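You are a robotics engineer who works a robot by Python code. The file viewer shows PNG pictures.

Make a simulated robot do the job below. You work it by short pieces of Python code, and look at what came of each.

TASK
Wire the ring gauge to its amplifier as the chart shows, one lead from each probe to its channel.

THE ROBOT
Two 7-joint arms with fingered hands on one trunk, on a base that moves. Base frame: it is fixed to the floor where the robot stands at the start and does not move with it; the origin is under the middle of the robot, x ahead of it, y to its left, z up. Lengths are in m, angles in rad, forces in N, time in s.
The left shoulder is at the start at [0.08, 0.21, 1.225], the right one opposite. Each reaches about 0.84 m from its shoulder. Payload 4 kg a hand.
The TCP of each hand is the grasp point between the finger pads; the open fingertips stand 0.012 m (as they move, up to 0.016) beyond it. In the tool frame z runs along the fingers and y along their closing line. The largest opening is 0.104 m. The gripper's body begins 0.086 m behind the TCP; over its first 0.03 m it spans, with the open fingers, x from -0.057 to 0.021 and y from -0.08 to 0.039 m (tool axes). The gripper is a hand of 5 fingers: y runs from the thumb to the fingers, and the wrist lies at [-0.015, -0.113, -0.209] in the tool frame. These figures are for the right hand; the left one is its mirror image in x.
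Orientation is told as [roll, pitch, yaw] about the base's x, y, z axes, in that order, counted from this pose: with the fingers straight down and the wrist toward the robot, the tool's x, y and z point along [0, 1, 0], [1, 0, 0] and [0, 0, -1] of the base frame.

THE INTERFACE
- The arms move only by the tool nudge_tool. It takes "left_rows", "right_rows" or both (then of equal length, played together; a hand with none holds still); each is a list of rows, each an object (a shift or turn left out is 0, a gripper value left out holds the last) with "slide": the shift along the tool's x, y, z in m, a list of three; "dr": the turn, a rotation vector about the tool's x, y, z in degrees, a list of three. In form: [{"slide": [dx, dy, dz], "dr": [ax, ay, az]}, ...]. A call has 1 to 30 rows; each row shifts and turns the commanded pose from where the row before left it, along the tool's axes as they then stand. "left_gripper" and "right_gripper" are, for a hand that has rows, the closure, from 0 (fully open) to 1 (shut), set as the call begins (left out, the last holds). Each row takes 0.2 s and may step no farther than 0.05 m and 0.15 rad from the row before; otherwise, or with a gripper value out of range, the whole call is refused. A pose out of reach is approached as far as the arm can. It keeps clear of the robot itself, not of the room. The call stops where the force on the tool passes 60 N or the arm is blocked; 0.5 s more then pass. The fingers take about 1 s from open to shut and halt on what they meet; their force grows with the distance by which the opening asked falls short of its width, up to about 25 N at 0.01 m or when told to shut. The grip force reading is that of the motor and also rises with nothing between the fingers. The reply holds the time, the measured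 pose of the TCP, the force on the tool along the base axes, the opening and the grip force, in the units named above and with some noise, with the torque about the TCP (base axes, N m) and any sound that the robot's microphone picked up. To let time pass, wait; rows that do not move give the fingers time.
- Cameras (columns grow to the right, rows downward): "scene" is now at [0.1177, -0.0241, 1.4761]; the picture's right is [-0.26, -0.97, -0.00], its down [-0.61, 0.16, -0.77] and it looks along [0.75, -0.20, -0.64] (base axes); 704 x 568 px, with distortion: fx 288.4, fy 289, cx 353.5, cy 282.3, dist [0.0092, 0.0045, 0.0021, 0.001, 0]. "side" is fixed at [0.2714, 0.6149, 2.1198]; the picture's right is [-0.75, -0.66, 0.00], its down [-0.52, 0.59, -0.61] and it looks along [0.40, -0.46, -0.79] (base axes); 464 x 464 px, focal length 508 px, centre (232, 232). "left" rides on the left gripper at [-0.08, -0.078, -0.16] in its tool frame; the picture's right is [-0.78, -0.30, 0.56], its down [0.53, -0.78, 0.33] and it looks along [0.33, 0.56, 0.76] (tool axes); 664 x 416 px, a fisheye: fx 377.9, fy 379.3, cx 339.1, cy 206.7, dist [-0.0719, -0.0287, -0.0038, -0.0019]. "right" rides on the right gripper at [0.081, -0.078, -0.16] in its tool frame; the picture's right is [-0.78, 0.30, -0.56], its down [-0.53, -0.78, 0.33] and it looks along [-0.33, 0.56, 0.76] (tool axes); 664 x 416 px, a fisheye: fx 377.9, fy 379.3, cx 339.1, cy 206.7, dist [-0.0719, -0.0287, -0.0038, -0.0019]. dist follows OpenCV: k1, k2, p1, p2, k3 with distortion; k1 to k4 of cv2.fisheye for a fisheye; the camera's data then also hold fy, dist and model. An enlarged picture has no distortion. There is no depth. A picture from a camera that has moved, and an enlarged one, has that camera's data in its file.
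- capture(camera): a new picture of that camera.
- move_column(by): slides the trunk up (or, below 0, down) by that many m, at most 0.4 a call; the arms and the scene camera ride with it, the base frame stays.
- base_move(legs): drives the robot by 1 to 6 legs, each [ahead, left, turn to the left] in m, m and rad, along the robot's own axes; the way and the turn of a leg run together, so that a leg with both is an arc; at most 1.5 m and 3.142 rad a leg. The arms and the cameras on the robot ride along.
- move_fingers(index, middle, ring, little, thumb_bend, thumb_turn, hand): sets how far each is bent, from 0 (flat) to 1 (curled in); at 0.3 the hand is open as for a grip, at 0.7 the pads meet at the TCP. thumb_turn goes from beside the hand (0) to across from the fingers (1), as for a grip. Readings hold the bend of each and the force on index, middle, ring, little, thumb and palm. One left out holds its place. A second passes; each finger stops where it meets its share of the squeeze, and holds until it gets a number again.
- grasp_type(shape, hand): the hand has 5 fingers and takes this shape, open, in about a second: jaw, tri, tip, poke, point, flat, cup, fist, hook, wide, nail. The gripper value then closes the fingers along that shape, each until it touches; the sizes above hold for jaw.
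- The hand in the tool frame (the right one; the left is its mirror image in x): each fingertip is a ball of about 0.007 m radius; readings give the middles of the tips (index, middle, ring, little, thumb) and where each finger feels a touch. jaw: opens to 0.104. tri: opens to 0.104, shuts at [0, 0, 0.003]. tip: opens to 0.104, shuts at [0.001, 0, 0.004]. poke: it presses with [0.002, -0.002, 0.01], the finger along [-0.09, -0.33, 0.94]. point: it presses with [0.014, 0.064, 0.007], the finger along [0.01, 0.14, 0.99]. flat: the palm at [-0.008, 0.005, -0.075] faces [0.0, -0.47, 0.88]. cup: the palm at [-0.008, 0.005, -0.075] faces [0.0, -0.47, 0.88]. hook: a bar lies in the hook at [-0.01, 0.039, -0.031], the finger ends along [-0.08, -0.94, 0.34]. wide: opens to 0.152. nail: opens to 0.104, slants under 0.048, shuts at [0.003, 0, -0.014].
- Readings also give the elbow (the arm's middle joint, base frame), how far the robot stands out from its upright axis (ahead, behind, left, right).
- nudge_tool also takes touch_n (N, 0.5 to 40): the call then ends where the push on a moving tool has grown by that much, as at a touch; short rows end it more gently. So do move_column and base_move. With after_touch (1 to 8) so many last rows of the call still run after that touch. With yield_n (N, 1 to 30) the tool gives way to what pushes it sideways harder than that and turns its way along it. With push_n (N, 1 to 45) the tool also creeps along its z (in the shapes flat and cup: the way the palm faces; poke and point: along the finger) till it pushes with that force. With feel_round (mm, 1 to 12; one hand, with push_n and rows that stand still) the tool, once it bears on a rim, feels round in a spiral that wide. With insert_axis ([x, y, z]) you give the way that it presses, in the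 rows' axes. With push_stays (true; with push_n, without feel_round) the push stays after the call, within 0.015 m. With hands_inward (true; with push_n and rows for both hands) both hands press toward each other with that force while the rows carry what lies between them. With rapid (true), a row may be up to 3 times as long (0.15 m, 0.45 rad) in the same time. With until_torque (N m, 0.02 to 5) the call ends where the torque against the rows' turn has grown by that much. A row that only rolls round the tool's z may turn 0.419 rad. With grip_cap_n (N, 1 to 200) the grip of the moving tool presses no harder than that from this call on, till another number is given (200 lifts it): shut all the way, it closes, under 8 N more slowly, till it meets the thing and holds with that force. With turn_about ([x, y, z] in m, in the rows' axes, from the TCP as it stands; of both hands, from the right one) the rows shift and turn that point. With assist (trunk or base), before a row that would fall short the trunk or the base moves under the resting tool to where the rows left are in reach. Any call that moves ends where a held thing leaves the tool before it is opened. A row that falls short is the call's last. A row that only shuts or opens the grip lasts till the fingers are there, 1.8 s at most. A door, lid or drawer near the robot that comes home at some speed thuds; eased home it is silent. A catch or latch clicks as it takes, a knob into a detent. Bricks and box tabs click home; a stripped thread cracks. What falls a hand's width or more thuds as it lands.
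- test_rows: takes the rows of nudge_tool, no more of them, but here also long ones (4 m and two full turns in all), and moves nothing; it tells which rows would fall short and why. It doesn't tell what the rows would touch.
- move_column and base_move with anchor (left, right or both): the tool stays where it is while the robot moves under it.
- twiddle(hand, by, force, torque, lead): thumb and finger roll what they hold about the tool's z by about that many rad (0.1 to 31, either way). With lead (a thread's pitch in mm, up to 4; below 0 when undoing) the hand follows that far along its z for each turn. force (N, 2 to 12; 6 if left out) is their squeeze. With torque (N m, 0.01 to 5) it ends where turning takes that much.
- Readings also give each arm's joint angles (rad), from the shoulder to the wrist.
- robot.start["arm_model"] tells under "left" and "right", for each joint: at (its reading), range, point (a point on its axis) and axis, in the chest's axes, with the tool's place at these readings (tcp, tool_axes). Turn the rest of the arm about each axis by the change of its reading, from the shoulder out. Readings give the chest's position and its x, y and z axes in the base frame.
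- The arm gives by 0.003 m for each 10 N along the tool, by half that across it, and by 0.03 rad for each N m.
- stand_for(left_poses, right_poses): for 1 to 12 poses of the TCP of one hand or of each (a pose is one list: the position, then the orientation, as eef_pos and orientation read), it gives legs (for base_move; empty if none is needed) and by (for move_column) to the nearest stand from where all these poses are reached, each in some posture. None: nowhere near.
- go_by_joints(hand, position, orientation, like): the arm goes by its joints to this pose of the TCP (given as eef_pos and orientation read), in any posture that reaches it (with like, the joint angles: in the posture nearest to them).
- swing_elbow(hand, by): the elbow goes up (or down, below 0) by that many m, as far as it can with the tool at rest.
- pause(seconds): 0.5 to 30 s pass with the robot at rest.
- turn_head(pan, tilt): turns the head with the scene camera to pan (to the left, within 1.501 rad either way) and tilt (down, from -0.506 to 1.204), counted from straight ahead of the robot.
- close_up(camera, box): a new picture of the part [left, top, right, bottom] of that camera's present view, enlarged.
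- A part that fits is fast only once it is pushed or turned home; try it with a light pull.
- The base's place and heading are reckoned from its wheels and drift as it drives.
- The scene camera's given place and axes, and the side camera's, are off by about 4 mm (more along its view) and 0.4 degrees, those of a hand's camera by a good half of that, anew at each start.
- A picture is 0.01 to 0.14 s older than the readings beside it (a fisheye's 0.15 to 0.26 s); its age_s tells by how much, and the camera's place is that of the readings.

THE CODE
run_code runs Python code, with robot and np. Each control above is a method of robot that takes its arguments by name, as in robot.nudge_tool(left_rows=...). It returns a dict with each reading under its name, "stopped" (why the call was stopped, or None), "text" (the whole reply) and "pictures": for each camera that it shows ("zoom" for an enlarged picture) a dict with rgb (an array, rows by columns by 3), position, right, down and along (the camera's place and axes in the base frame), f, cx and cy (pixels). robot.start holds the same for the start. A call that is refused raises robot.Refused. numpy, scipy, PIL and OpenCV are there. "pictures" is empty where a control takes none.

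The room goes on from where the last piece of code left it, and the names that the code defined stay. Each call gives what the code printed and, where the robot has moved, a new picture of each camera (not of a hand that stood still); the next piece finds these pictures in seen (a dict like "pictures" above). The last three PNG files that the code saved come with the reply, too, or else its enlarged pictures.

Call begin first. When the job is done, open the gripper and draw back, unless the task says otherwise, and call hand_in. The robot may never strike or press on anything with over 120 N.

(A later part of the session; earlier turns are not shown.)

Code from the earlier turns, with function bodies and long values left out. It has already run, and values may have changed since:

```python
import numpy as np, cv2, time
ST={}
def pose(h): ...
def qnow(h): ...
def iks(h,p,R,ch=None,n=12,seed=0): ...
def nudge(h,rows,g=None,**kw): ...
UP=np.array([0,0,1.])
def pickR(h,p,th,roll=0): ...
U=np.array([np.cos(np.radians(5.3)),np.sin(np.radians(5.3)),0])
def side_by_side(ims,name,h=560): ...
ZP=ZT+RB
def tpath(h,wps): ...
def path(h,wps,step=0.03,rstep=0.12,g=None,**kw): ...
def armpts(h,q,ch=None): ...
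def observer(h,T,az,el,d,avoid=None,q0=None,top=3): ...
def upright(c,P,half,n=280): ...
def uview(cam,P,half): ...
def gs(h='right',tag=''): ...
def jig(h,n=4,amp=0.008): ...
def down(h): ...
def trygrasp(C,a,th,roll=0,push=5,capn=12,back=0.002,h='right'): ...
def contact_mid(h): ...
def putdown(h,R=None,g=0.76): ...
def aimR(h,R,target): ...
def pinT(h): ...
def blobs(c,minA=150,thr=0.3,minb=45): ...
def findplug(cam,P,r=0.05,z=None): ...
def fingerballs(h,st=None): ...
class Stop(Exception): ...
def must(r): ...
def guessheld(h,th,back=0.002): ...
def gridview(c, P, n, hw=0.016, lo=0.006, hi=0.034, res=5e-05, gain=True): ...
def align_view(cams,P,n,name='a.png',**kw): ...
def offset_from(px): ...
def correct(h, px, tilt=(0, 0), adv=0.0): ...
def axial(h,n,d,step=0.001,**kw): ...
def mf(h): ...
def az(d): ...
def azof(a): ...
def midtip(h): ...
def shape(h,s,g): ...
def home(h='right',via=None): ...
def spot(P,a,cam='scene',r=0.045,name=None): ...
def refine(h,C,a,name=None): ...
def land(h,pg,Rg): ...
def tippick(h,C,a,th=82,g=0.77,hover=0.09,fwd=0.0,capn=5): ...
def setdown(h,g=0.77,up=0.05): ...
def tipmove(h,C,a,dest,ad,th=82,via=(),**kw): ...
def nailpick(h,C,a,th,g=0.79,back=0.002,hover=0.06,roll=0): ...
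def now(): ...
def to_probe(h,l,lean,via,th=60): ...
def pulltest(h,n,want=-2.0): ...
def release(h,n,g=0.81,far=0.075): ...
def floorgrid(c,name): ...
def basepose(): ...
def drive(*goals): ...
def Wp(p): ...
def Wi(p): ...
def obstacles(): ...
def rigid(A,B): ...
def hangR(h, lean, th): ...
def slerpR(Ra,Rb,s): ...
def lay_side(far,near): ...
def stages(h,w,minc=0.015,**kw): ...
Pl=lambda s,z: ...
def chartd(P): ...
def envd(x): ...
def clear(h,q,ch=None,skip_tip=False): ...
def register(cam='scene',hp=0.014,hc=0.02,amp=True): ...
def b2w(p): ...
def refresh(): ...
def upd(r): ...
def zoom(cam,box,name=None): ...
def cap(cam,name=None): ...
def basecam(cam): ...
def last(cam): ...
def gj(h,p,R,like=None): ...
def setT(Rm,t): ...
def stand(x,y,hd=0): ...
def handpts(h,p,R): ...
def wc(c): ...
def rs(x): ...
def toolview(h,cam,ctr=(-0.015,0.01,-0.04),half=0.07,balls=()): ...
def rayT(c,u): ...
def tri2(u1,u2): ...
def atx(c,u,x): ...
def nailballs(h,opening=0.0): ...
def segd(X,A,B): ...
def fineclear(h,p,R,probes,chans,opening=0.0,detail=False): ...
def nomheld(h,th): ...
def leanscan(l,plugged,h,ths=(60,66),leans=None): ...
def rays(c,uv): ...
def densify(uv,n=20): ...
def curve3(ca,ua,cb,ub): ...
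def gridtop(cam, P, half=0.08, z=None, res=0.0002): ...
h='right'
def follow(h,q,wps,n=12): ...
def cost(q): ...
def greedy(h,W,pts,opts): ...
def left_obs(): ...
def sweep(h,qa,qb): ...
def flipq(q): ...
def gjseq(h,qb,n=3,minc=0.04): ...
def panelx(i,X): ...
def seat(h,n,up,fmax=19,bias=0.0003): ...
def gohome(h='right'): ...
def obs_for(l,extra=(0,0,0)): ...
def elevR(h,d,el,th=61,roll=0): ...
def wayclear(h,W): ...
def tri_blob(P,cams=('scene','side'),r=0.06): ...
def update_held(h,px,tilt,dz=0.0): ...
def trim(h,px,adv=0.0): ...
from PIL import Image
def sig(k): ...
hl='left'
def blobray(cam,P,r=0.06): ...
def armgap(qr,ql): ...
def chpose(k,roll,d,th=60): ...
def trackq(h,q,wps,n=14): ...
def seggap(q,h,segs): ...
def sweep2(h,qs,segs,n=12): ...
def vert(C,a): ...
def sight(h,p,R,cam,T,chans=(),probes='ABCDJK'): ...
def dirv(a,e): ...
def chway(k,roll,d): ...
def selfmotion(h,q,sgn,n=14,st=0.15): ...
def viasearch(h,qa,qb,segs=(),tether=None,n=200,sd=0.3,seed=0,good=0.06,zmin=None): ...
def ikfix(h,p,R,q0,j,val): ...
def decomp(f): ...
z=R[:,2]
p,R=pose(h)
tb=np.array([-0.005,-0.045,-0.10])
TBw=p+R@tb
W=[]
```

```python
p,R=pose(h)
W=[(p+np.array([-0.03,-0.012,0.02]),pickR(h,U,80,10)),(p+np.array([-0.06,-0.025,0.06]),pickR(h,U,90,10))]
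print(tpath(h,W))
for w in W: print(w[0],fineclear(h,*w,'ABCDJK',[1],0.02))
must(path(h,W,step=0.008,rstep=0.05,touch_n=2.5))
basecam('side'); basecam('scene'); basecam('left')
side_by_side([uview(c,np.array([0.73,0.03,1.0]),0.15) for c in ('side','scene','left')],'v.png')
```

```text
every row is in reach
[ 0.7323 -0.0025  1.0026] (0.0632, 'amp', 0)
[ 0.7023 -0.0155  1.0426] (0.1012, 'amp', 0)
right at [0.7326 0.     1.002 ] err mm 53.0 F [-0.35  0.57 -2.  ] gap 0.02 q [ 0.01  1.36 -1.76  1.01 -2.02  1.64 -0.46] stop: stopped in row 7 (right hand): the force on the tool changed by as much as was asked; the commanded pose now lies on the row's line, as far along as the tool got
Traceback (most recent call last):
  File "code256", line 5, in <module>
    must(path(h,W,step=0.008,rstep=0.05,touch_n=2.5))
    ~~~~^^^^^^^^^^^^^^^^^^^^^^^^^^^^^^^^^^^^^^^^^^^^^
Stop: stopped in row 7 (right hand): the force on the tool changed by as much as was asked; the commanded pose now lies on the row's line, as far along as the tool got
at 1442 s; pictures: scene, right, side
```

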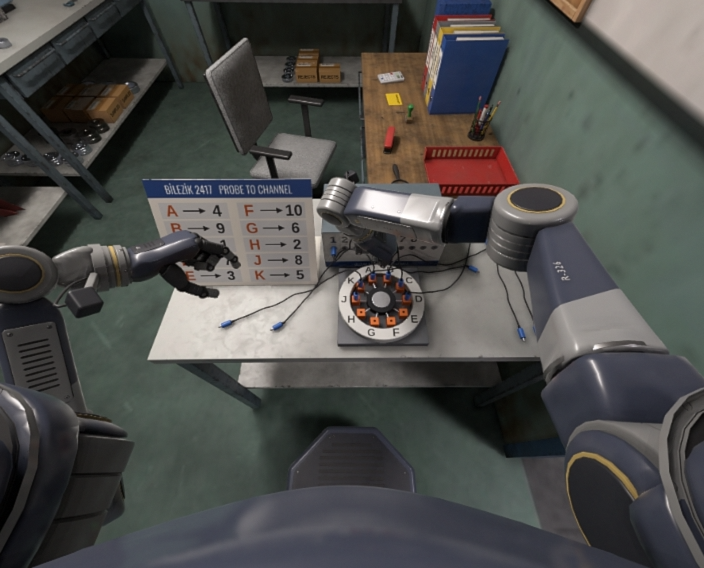

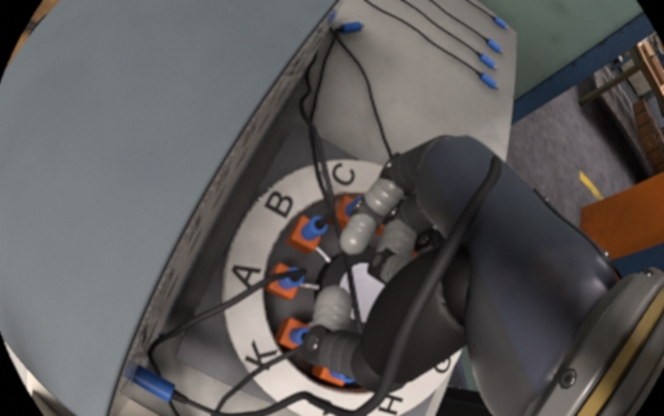

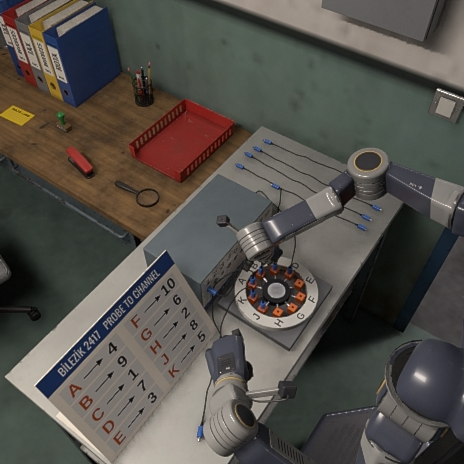

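```python
p,R=pose(h)
W=[(p+np.array([-0.04,0.008,-0.003]),pickR(h,U,92,18)),(p+np.array([-0.09,0.015,0.0]),pickR(h,U,100,25))]
print(tpath(h,W))
for w in W: print(w[0],fineclear(h,*w,'ABCDJK',[1],0.02))
must(path(h,W,step=0.008,rstep=0.05,touch_n=2.5))
basecam('side'); basecam('scene'); basecam('left')
side_by_side([uview(c,np.array([0.73,0.03,1.0]),0.15) for c in ('side','scene','left')],'v.png')
```

```text
every row is in reach
[0.6926 0.008  0.999 ] (0.0693, 'A', 0)
[0.6426 0.015  1.002 ] (0.0761, 'J', 0)
right at [0.6411 0.0143 1.0033] err mm 2.1 F [-0.14  0.49  0.1 ] gap 0.02 q [ 0.18  1.3  -1.64  1.21 -1.78  1.67 -0.63] stop: None
at 1447 s; pictures: scene, right, side, v.png
```

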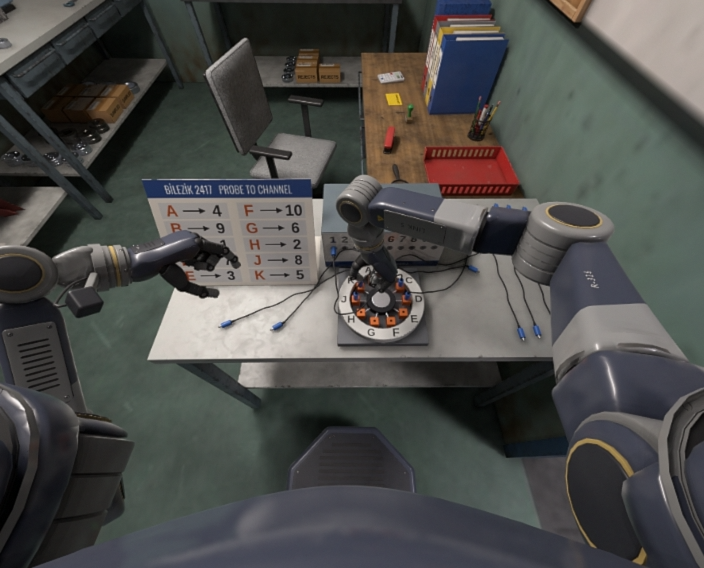

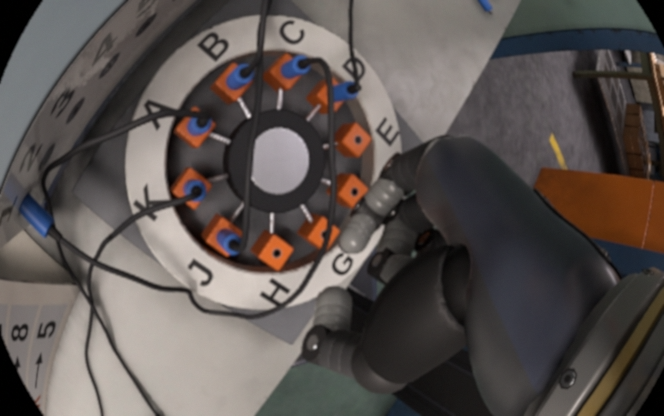

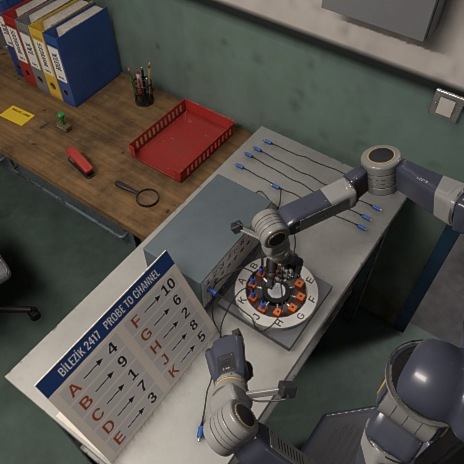

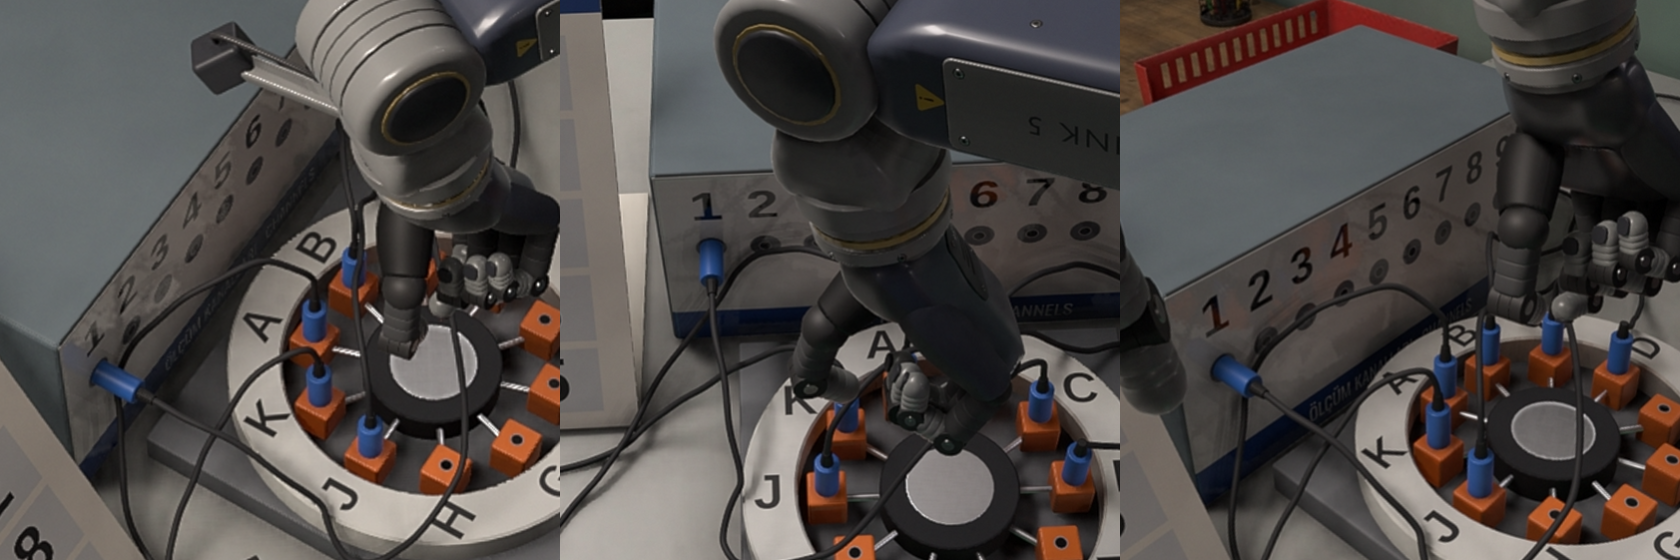

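```python
p,R=pose(h)
W=[(p+np.array([0,-0.03,0.06]),pickR(h,U,85,35)),(np.array([0.72,-0.25,1.08]),pickR(h,az(20),65,50))]
print(tpath(h,W))
must(path(h,W,step=0.025))
DONE={'C':1}
basecam('side'); basecam('scene'); basecam('left')
Image.fromarray(np.hstack([gridtop('side',(0.68,0.06),0.22,z=0.9,res=0.0005),gridtop('scene',(0.68,0.06),0.22,z=0.9,res=0.0005)])).save('g.png')
side_by_side([uview(c,np.array([0.70,0.02,0.93]),0.14) for c in ('side','scene','left')],'v.png')
```

```text
every row is in reach
right at [ 0.7207 -0.2503  1.0811] err mm 1.3 F [-0.07 -0.41 -0.1 ] gap 0.02 q [ 1.22  1.25 -1.51  1.5  -1.72  1.26 -1.29] stop: None
at 1451 s; pictures: scene, right, side, g.png, v.png
```

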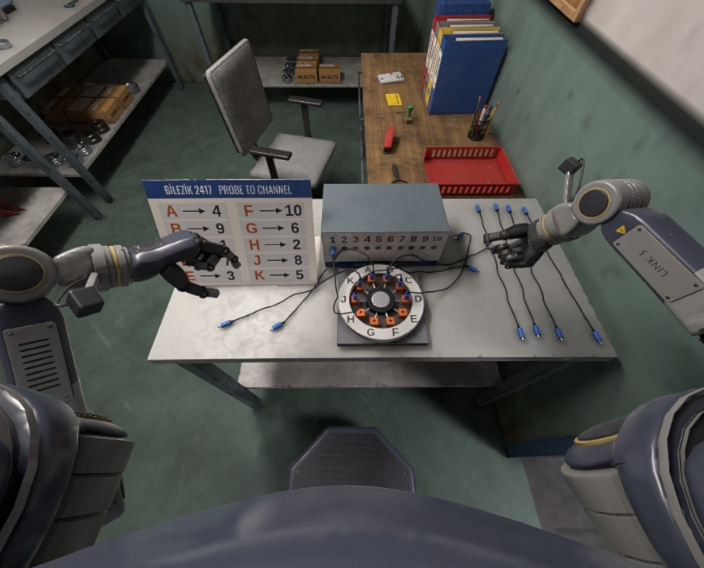

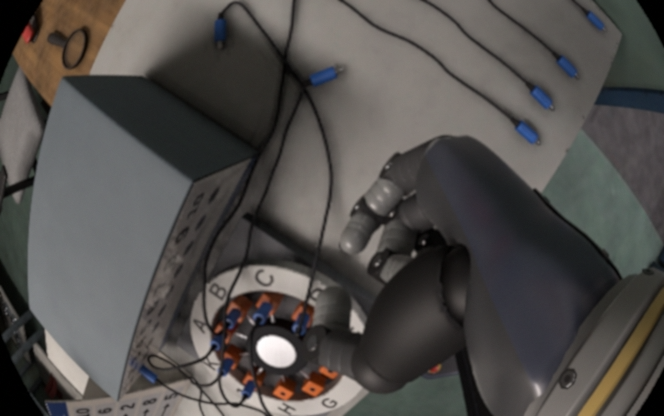

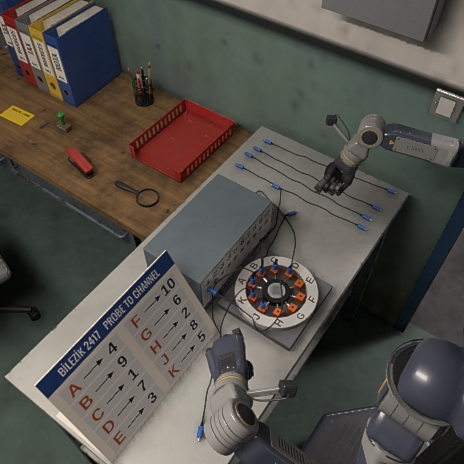

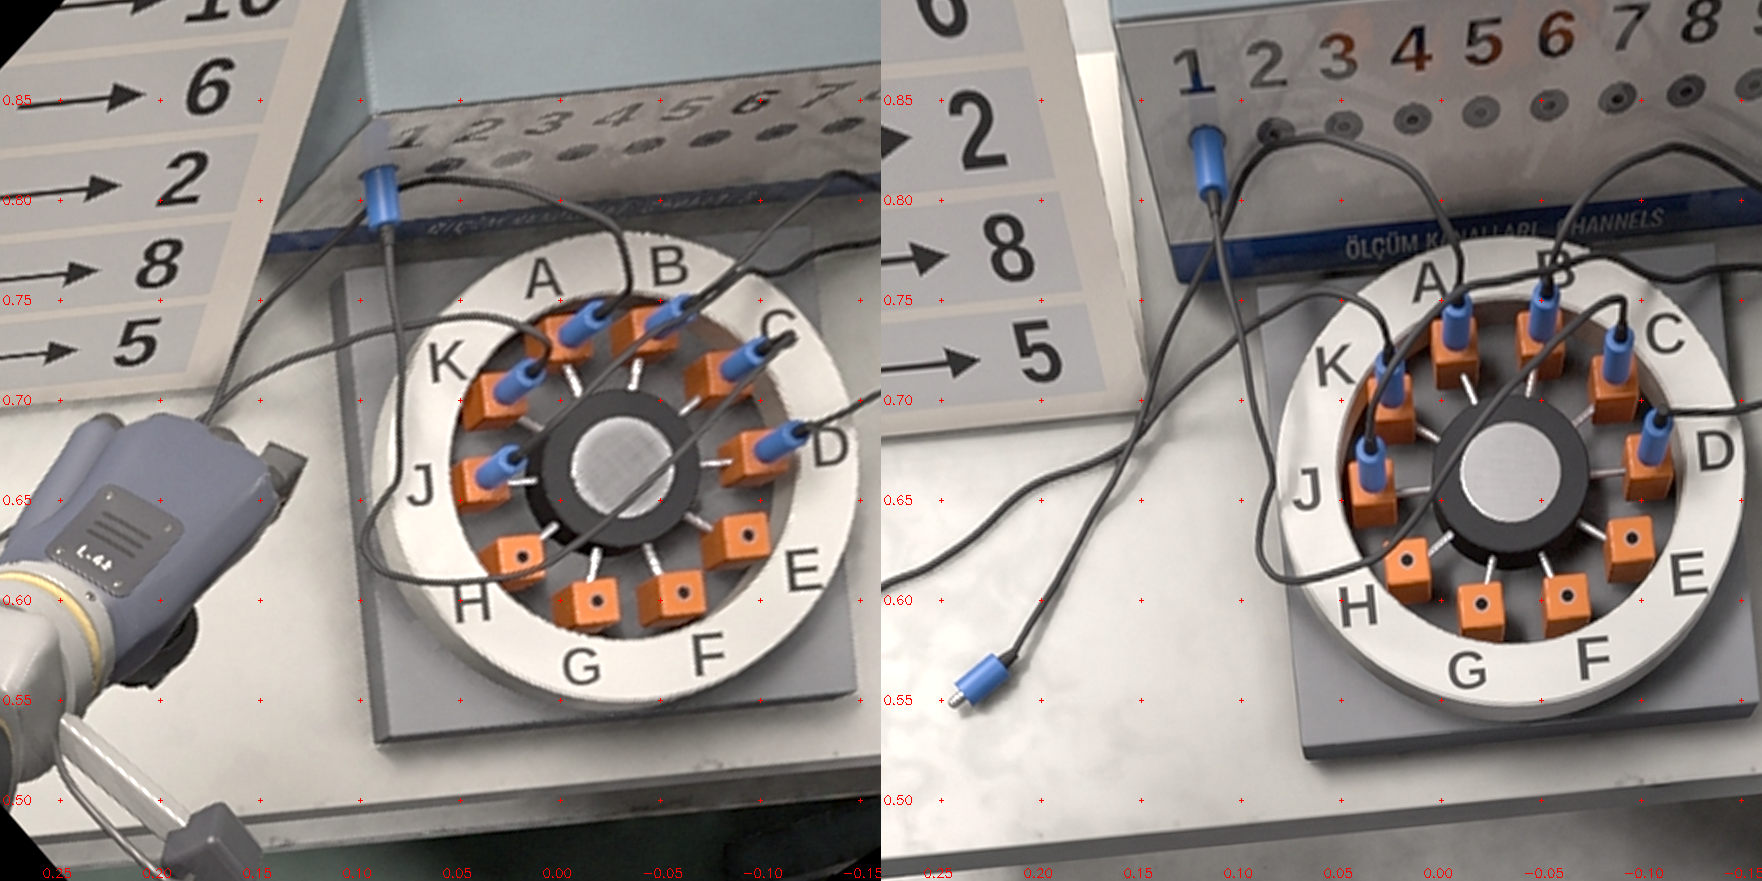

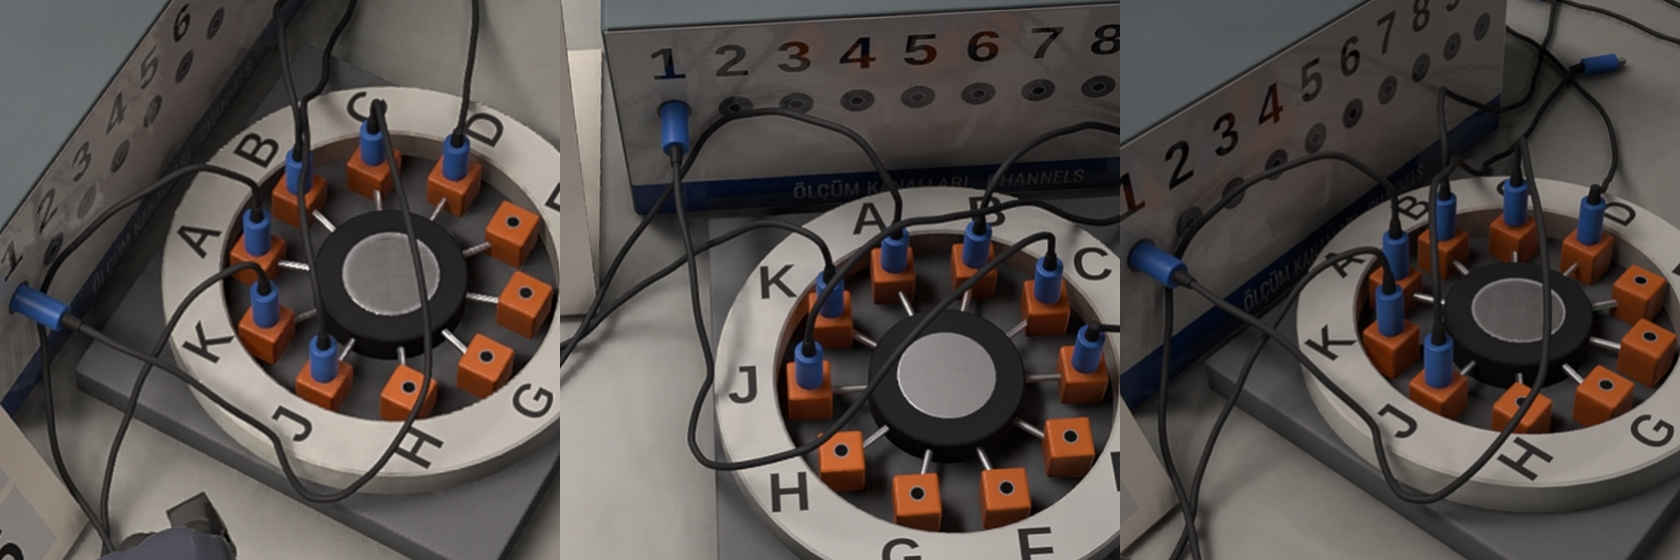

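```python
for f_ in (tippick,tipmove,setdown,spot,refine,nailpick): decomp(f_)
C_,a_=spot((0.58,0.245,ZP),az(135),'scene',name='v.png'); print(C_,azof(a_))
```

```text
tippick 
 shape h 'tip' g call pickR h, a th call =Rg, C a, fwd * + Rg midtip h call @ - =pg 
 must path h, pg UP hover * + Rg build_tuple pg UP 0.014 * + Rg build_tuple build_list 0.035 0.14 ('step', 'rstep') call_kw call 
 refine h, C a call unpack_sequenc =C, a pickR h, a th call =Rg, C a, fwd * + Rg midtip h call @ - =pg 
 land h, pg Rg call =z 
 z, C 2 binary_subscr 0.005 + bool(>) pop_jump_if_fa Stop 'landed high' call raise_varargs 
 nudge h build_map build_list 5 * 1.0 capn 3 down h call ('g', 'grip_cap_n', 'push_n', 'insert_axis') call_kw gs h 'shut' call 
 ST h '_finger_gap' + binary_subscr 0.004 bool(<) pop_jump_if_fa Stop 'empty' call raise_varargs return_const:None
tipmove 
 tippick h, C a, th build_tuple build_map kw dict_merge call_function_ pose h call unpack_sequenc =p, R pickR h, ad th call =Rd np array dest 0 binary_subscr dest 1 binary_subscr p 2 binary_subscr 0.012 + build_list call =pd 
 must path h, p UP 0.012 * + R build_tuple build_list list via call + pd, Rd build_tuple build_list + 0.025 0.14 ('step', 'rstep') call_kw call gs h 'moved' call 
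 setdown h call return_value
setdown 
 pose h call unpack_sequenc =p, R nudge h rows_to p, R p UP 0.03 * - R 0.004 call 1.5 ('touch_n',) call_kw nudge h build_map build_list 2 * g ('g',) call_kw pose h call unpack_sequenc =p, R move h, p UP up * + True ('quiet',) call_kw p, R midtip h call @ + return_value
spot 
 findplug cam np array P float call r call unpack_sequenc =fl, c fl 0 binary_subscr unpack_sequenc =C, ax ax np sign ax, a @ call * =ax 
 fitplug c build_list C, ax flat 0.004 30 ('tol', 'minb') call_kw unpack_sequenc =C, ax =q print 'spot' C 'az %.0f' azof ax call % q 'others' fl 1 None binary_slice get_iter f swap build_list swap get_iter for_iter =f np round f 0 binary_subscr 3 call list_append jump_backward end_for swap =f call 
 name pop_jump_if_fa draw c, C ax, name call 
 C, ax build_tuple return_value 
 swap 
 swap =f reraise
refine make_cell:C 
 see h C 0.03 call =c fitplug c build_list C a C build_tuple <code object <lambda> at 0x7f3bac957530, file "<string>", line 19> make_function set_function_a:closure 0.006 20 ('tol', 'minb') call_kw unpack_sequenc =C1, a1 =q 
 np linalg norm C1 C - call =d np degrees np arccos np clip a1, a @ -1 1 call call call =ang print 'refine' C1 'az %.0f' azof a1 call % q 'shift mm %.1f' d 1000.0 * % call 
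 draw c, C1 a1, name call LAST 'refine' = 
 d 0.009 bool(>) pop_jump_if_tr ang 8 bool(>) pop_jump_if_tr q 0 binary_subscr 1 binary_subscr 0.35 bool(<) pop_jump_if_fa Stop 'refine doubtful' call raise_varargs 
 C1, a1 build_tuple return_value
nailpick 
 shape h 'nail' g call pickR h, a th, roll call =Rg, C a, back * - Rg midtip h call @ - =pg 
 must path h, pg UP hover * + Rg build_tuple pg UP 0.015 * + Rg build_tuple build_list 0.035 0.14 ('step', 'rstep') call_kw call 
 refine h, C a call unpack_sequenc =C, a pickR h, a th, roll call =Rg, C a, back * - Rg midtip h call @ - =pg 
 land h, pg Rg call =z 
 z, C 2 binary_subscr 0.0035 + bool(>) pop_jump_if_fa gs h call Stop 'landed high' call raise_varargs 
 nudge h build_map build_list 6 * 1.0 5 3 down h call ('g', 'grip_cap_n', 'push_n', 'insert_axis') call_kw gs h 'shut' call 
 pose h call unpack_sequenc =p, R move h, p UP 0.014 * + 0.005 True ('step', 'quiet') call_kw nudge h build_map build_list 2 * 1.0 12 ('g', 'grip_cap_n') call_kw gs h 'lift' call 
 ST h '_finger_gap' + binary_subscr 0.004 bool(<) pop_jump_if_fa Stop 'empty' call raise_varargs 
 guessheld h, th 3 + back call return_const:None
spot [0.5782 0.2428 0.8575] az 129 [(201, 0.99)] others []
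[0.5782 0.2428 0.8575] 129.3758555988109
at 1451 s; pictures: v.png
```

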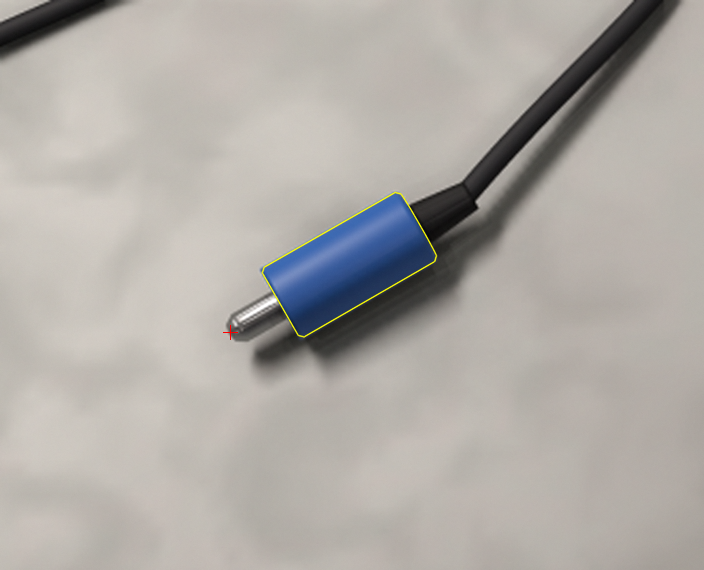

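```python
Rp=pickR(hl,-a_,82); W=[(C_+UP*0.09,Rp),(C_+UP*0.005,Rp),(np.array([0.545,0.345,0.875]),pickR(hl,az(295),82))]
print(tpath(hl,W)); print(trackq(hl,qnow(hl),W))
```

```text
every row is in reach
([array([ 0.86, -0.21, -0.87,  1.92, -0.42, -1.17,  0.64]), array([ 0.72, -0.24, -0.69,  1.67, -0.46, -0.88,  0.74]), array([ 0.66, -0.2 , -0.16,  1.73,  0.22, -0.92, -0.19])], 0.33)
at 1451 s; pictures: scene, side
```

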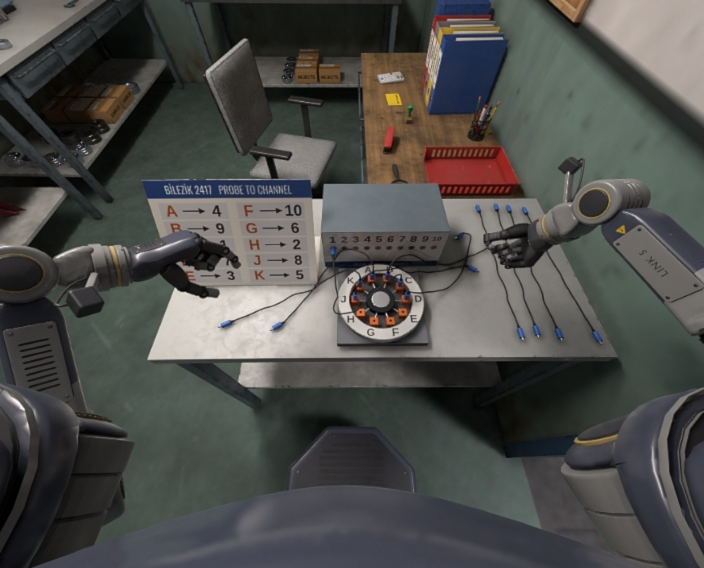

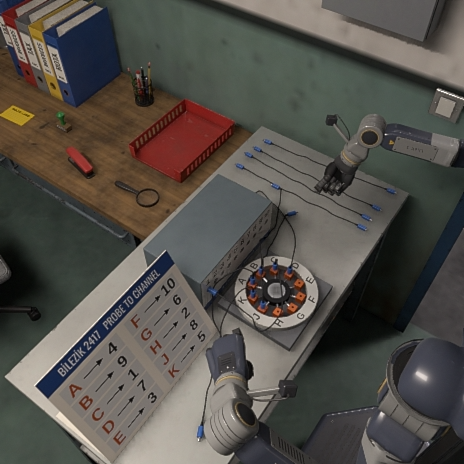

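```python
tippick(hl,C_,-a_)
p,R=pose(hl)
path(hl,[(p+UP*0.012,R)],step=0.006)
path(hl,[(np.array([0.555,0.33,p[2]+0.012]),pickR(hl,az(298),82))],step=0.008,touch_n=2); gs(hl)
basecam('side'); basecam('scene')
side_by_side([uview(c,np.array([0.70,0.12,0.93]),0.16) for c in ('side','scene')],'v.png')
```

```text
left at [0.5782 0.2427 0.8751] err mm 0.7 F [-0.27 -0.32  0.2 ] gap 0.023 q [ 1.46 -0.59 -0.97  1.72 -0.43 -0.72  0.15] stop: None
refine [0.5747 0.237  0.8575] az 311 [(177, 0.2)] shift mm 6.8
Traceback (most recent call last):
  File "code261", line 1, in <module>
    tippick(hl,C_,-a_)
    ~~~~~~~^^^^^^^^^^^
Stop: refine doubtful
at 1456 s; pictures: scene, left, side, 2048_zoom.png
```

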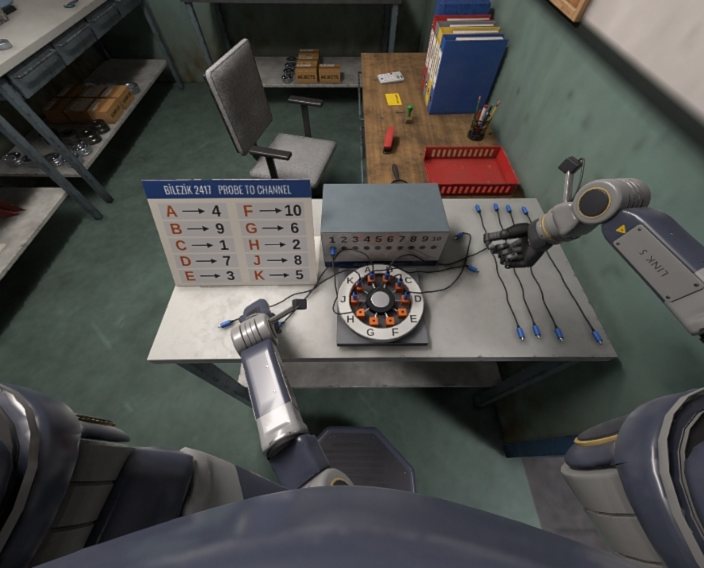

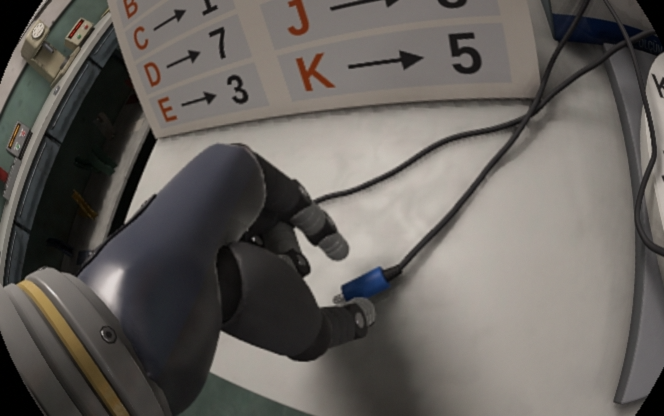

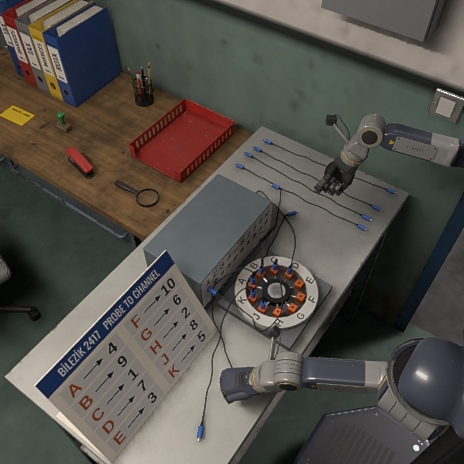

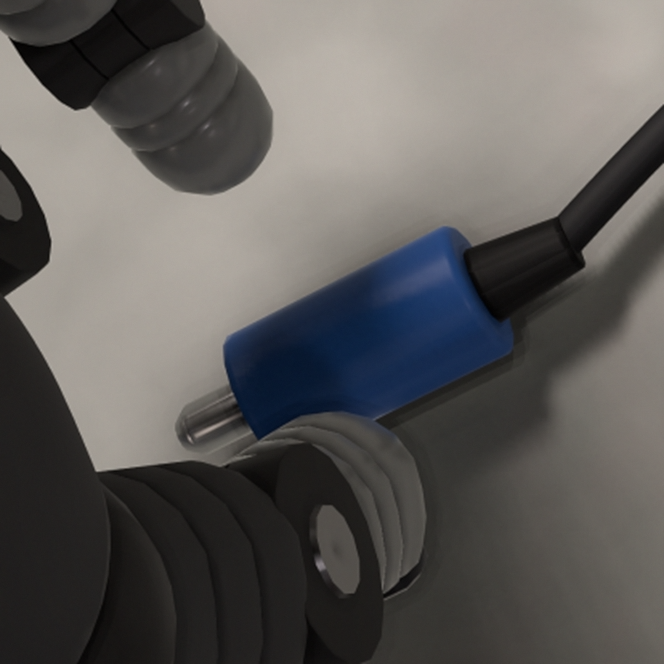

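```python
basecam('left')
fl,c=findplug('left',np.array([0.573,0.236,ZP]),0.035); print(fl[0])
C_,a2=refine(hl,np.array([0.5735,0.236,ZP]),az(311),'v.png')
```

```text
(array([0.5759, 0.2362, 0.8575]), array([-0.544 ,  0.8391, -0.    ]))
refine [0.575  0.2373 0.8575] az 313 [(170, 0.21)] shift mm 2.0
Traceback (most recent call last):
  File "code262", line 3, in <module>
    C_,a2=refine(hl,np.array([0.5735,0.236,ZP]),az(311),'v.png')
          ~~~~~~^^^^^^^^^^^^^^^^^^^^^^^^^^^^^^^^^^^^^^^^^^^^^^^^
Stop: refine doubtful
at 1456 s; pictures: v.png
```

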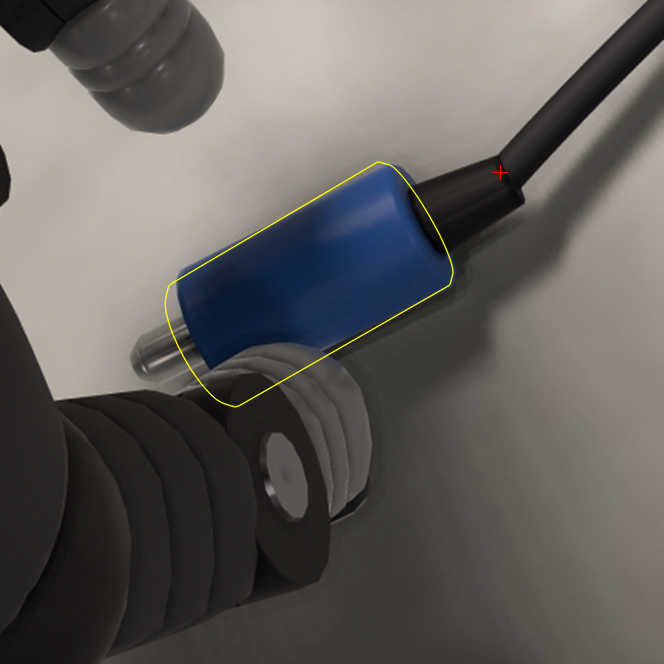

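```python
def tipgrab(h,C,a,th=82,capn=5):
    Rg=pickR(h,a,th); pg=C-Rg@midtip(h); z=land(h,pg,Rg)
    if z>C[2]+0.005: raise Stop('landed high')
    nudge(h,[{}]*5,g=1.0,grip_cap_n=capn,push_n=3,insert_axis=down(h)); gs(h,'shut')
    if ST[h+'_finger_gap']<0.004: raise Stop('empty')
tipgrab(hl,np.array([0.5752,0.2368,ZP]),az(307))
p,R=pose(hl)
path(hl,[(p+UP*0.012,R)],step=0.006)
path(hl,[(np.array([0.555,0.33,p[2]+0.012]),pickR(hl,az(298),82))],step=0.008,touch_n=2); gs(hl)
basecam('side'); basecam('scene')
side_by_side([uview(c,np.array([0.70,0.12,0.93]),0.16) for c in ('side','scene')],'v.png')
```

```text
landed tips z 0.8588 0.8596 [0.1, 0.1, 0.0, 0.0, 0.8, 0.0] touch
shut gap 0.0063 f [6.3, 0.1, 0.0, 0.0, 7.9, 0.0] tips [-0.0011  0.0119  0.0052] [ 0.0004 -0.0128  0.0032] touch [[-0.0011, 0.0076, 0.0052], None, None, None, [0.0012, -0.0085, 0.0046]] 
left at [0.5752 0.2376 0.8739] err mm 0.8 F [-1.31  1.29 -0.2 ] gap 0.0063 q [ 1.42 -0.59 -0.95  1.73 -0.42 -0.72  0.12] stop: None
left at [0.5546 0.3303 0.873 ] err mm 1.3 F [ 0.03 -0.4   0.1 ] gap 0.0053 q [ 1.31 -0.28 -0.71  1.73  0.12 -0.92 -0.26] stop: None
 gap 0.0053 f [5.6, 0.1, 0.1, 0.0, 5.8, 0.0] tips [-0.0011  0.0119  0.0052] [-0.0003 -0.0124  0.0046] touch [[-0.0006, 0.0068, 0.0045], None, None, None, [-0.0008, -0.007, 0.0042]]
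at 1466 s; pictures: scene, left, side, v.png
```

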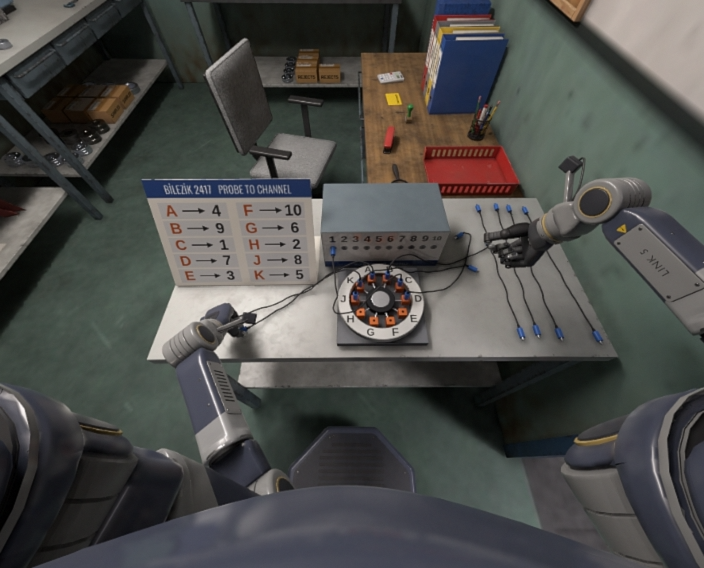

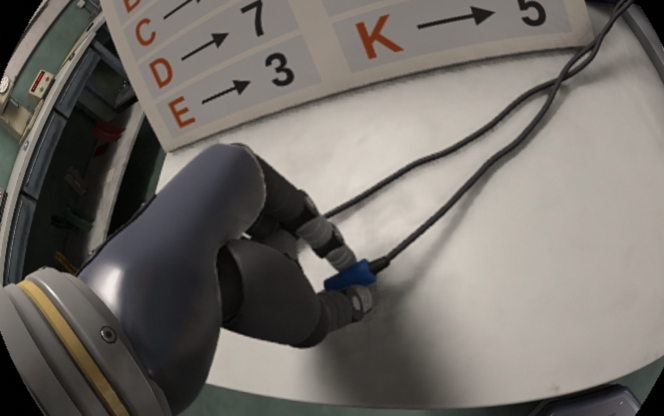

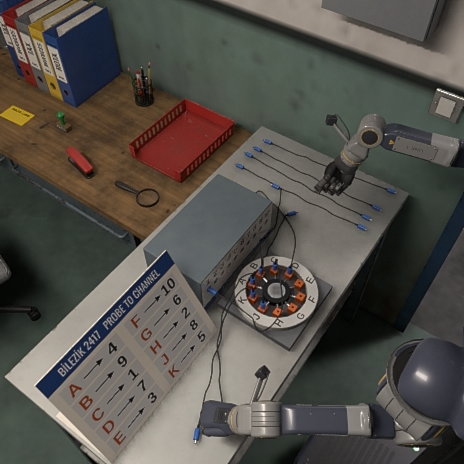

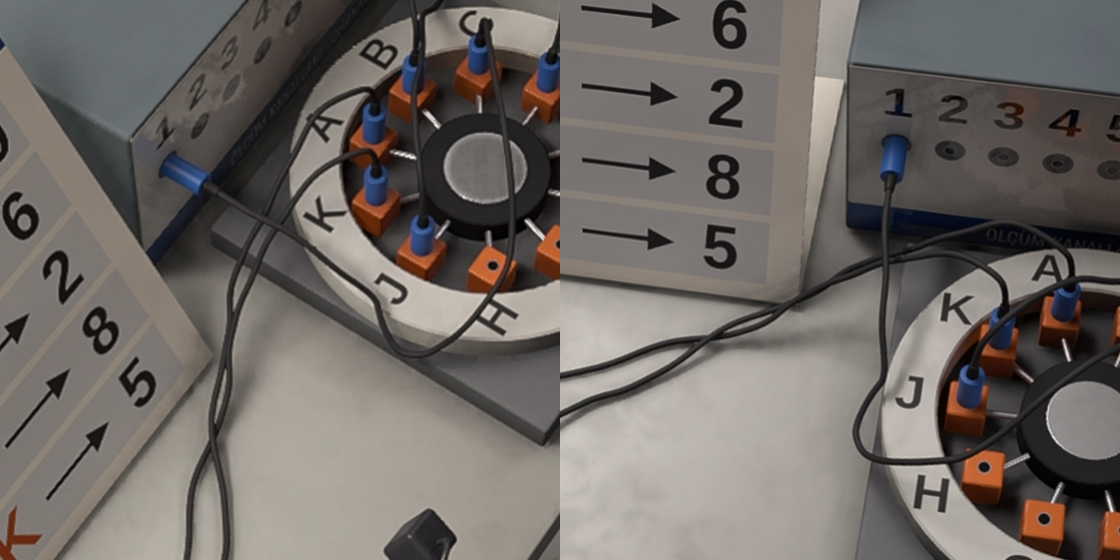

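```python
p,R=pose(hl)
path(hl,[(p+az(122)*0.022,R)],step=0.005,touch_n=1.8)
print(setdown(hl))
p,R=pose(hl); path(hl,[(p+np.array([0,0.02,0.12]),R)])
basecam('side'); basecam('scene')
C5,a5=spot((0.618,-0.419,ZP),az(185),'side',name='v.png')
print(qnow(h))
```

```text
left at [0.5447 0.3489 0.8731] err mm 1.8 F [ 0.55  0.65 -0.1 ] gap 0.0053 q [ 1.31 -0.26 -0.64  1.73  0.18 -0.95 -0.34] stop: None
[0.544  0.3475 0.8604]
left at [0.5416 0.3678 1.0328] err mm 2.0 F [ 0.29  0.13 -0.6 ] gap 0.0243 q [ 1.24  0.04 -0.7   2.11  0.22 -1.51 -0.03] stop: None
spot [ 0.6175 -0.4193  0.8575] az 186 [(173, 0.84)] others [array([ 0.629, -0.463,  0.858])]
[ 1.22   1.258 -1.503  1.504 -1.716  1.265 -1.285]
at 1474 s; pictures: scene, left, side, v.png
```

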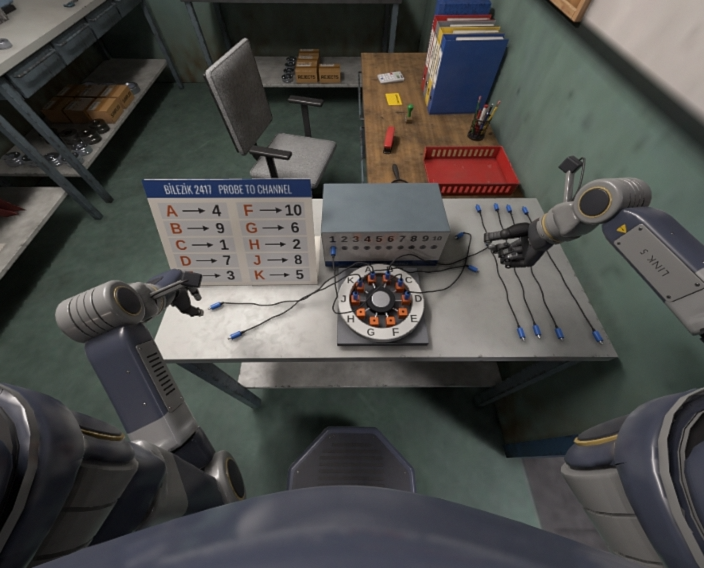

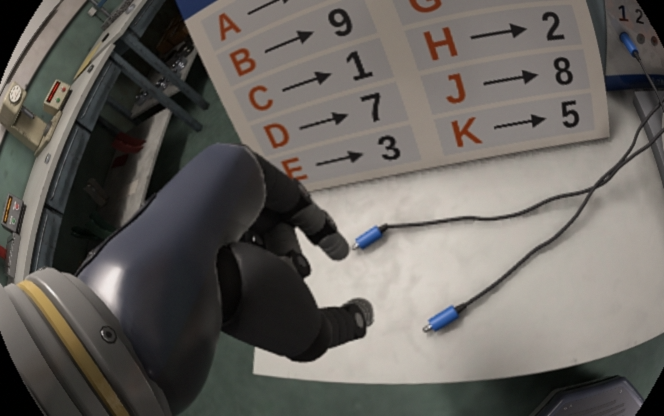

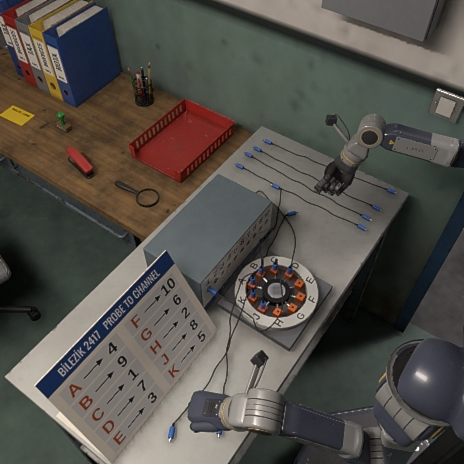

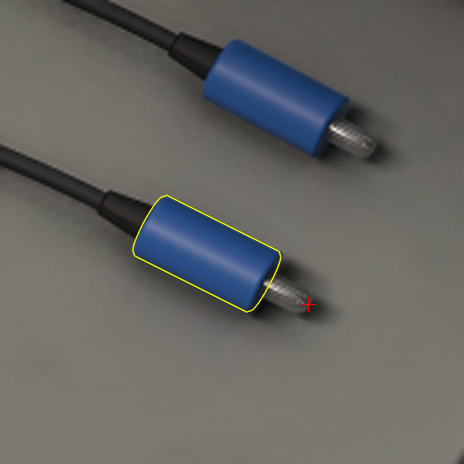

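```python
basecam('scene')
Image.fromarray(np.hstack([gridtop('side',(0.84,-0.38),0.3,res=0.0007),gridtop('scene',(0.84,-0.38),0.3,res=0.0007)])).save('g.png')
```

```text
at 1474 s; pictures: g.png
```

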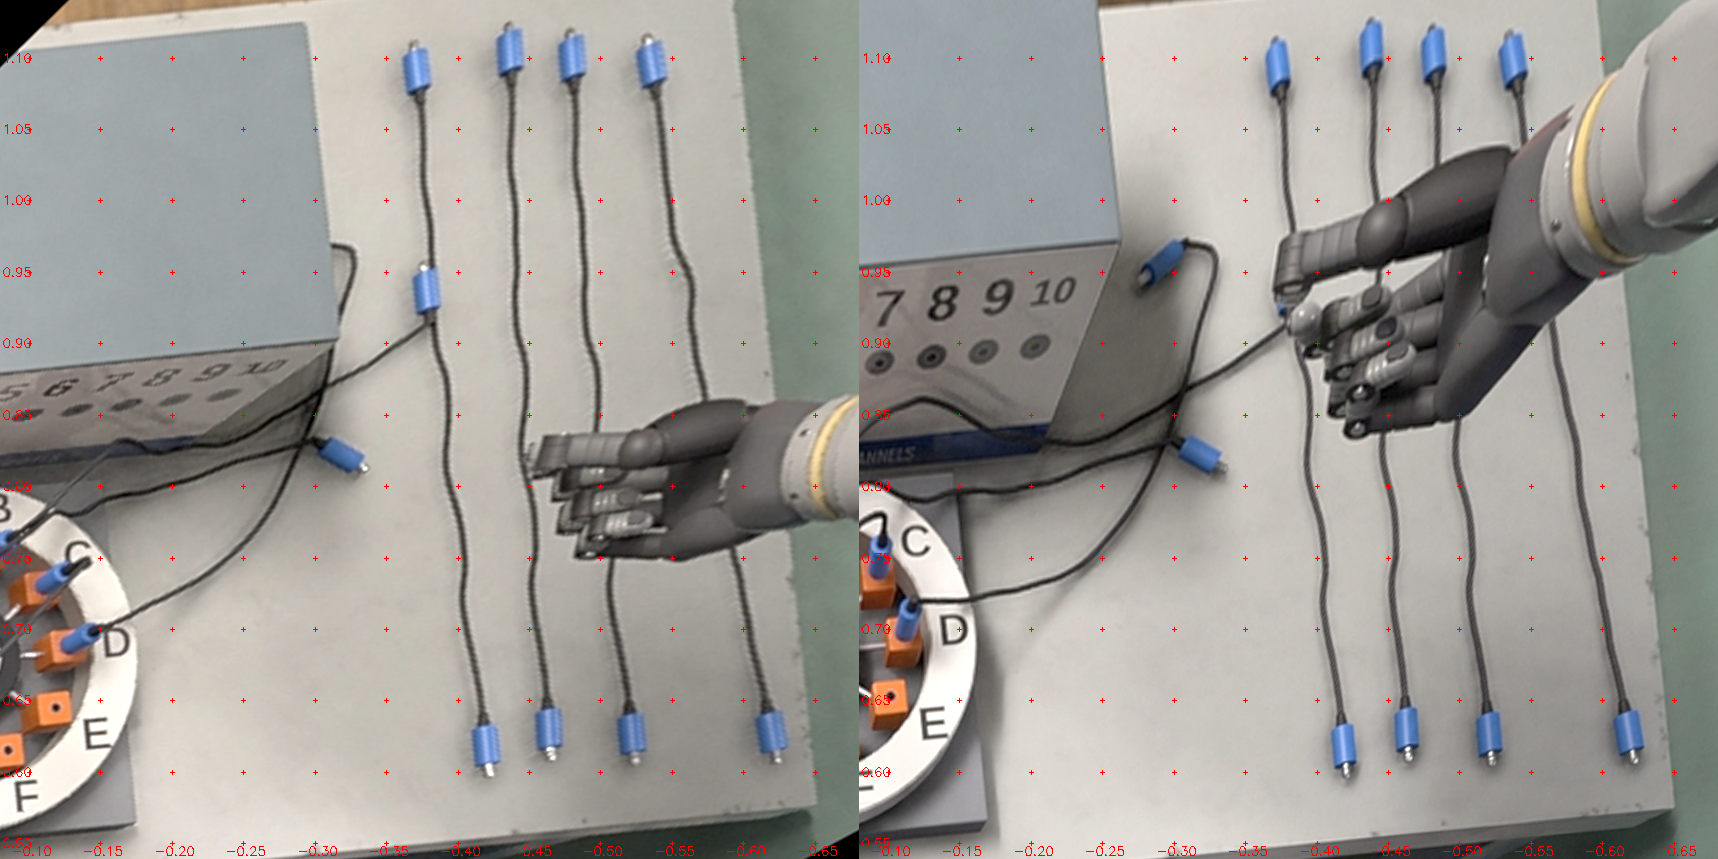

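```python
basecam('right')
side_by_side([uview(c,np.array([0.93,-0.378,ZP]),0.04) for c in ('side',)]+[gridtop('side',(0.93,-0.378),0.04,res=0.00014)],'v.png')
for az_,P_ in ((5,(0.628,-0.463)),(185,(0.628,-0.463)),(160,(0.605,-0.30)),(100,(0.60,-0.30)),(140,(0.60,-0.30))):
    R_=pickR(h,az(az_),70)
    print(az_,[ (np.round(s,2),clear(h,s,skip_tip=True)) for s in iks(h,np.array([*P_,0.86]),R_,n=20) if s[5]>0 and s[1]>0.1][:3])
```

```text
5 [(array([ 0.94,  0.1 , -0.36,  1.37,  2.71,  0.88, -1.85]), (0.029, 'table', 2)), (array([ 1.27,  1.21, -2.4 ,  1.37, -2.83,  0.96, -0.41]), (0.029, 'table', 2))]
185 []
160 [(array([ 1.08,  1.  , -1.8 ,  0.74, -1.09,  1.28,  1.6 ]), (0.029, 'table', 2)), (array([0.22, 1.07, 1.98, 0.74, 1.96, 1.6 , 0.93]), (0.029, 'table', 2)), (array([0.38, 1.25, 2.52, 0.74, 1.35, 1.37, 0.91]), (0.029, 'table', 2))]
100 [(array([ 1.1 ,  0.11, -0.34,  1.36, -2.39,  1.3 ,  2.27]), (0.029, 'table', 2)), (array([0.09, 1.16, 2.32, 1.36, 2.48, 1.36, 1.13]), (0.029, 'table', 2))]
140 [(array([ 1.3 ,  1.01, -1.94,  0.97, -1.03,  1.01,  1.85]), (0.029, 'table', 2)), (array([ 1.35,  0.81, -1.57,  0.97, -1.46,  1.21,  1.92]), (0.029, 'table', 2)), (array([0.19, 1.1 , 2.1 , 0.97, 2.09, 1.53, 0.99]), (0.029, 'table', 2))]
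at 1474 s; pictures: v.png
```

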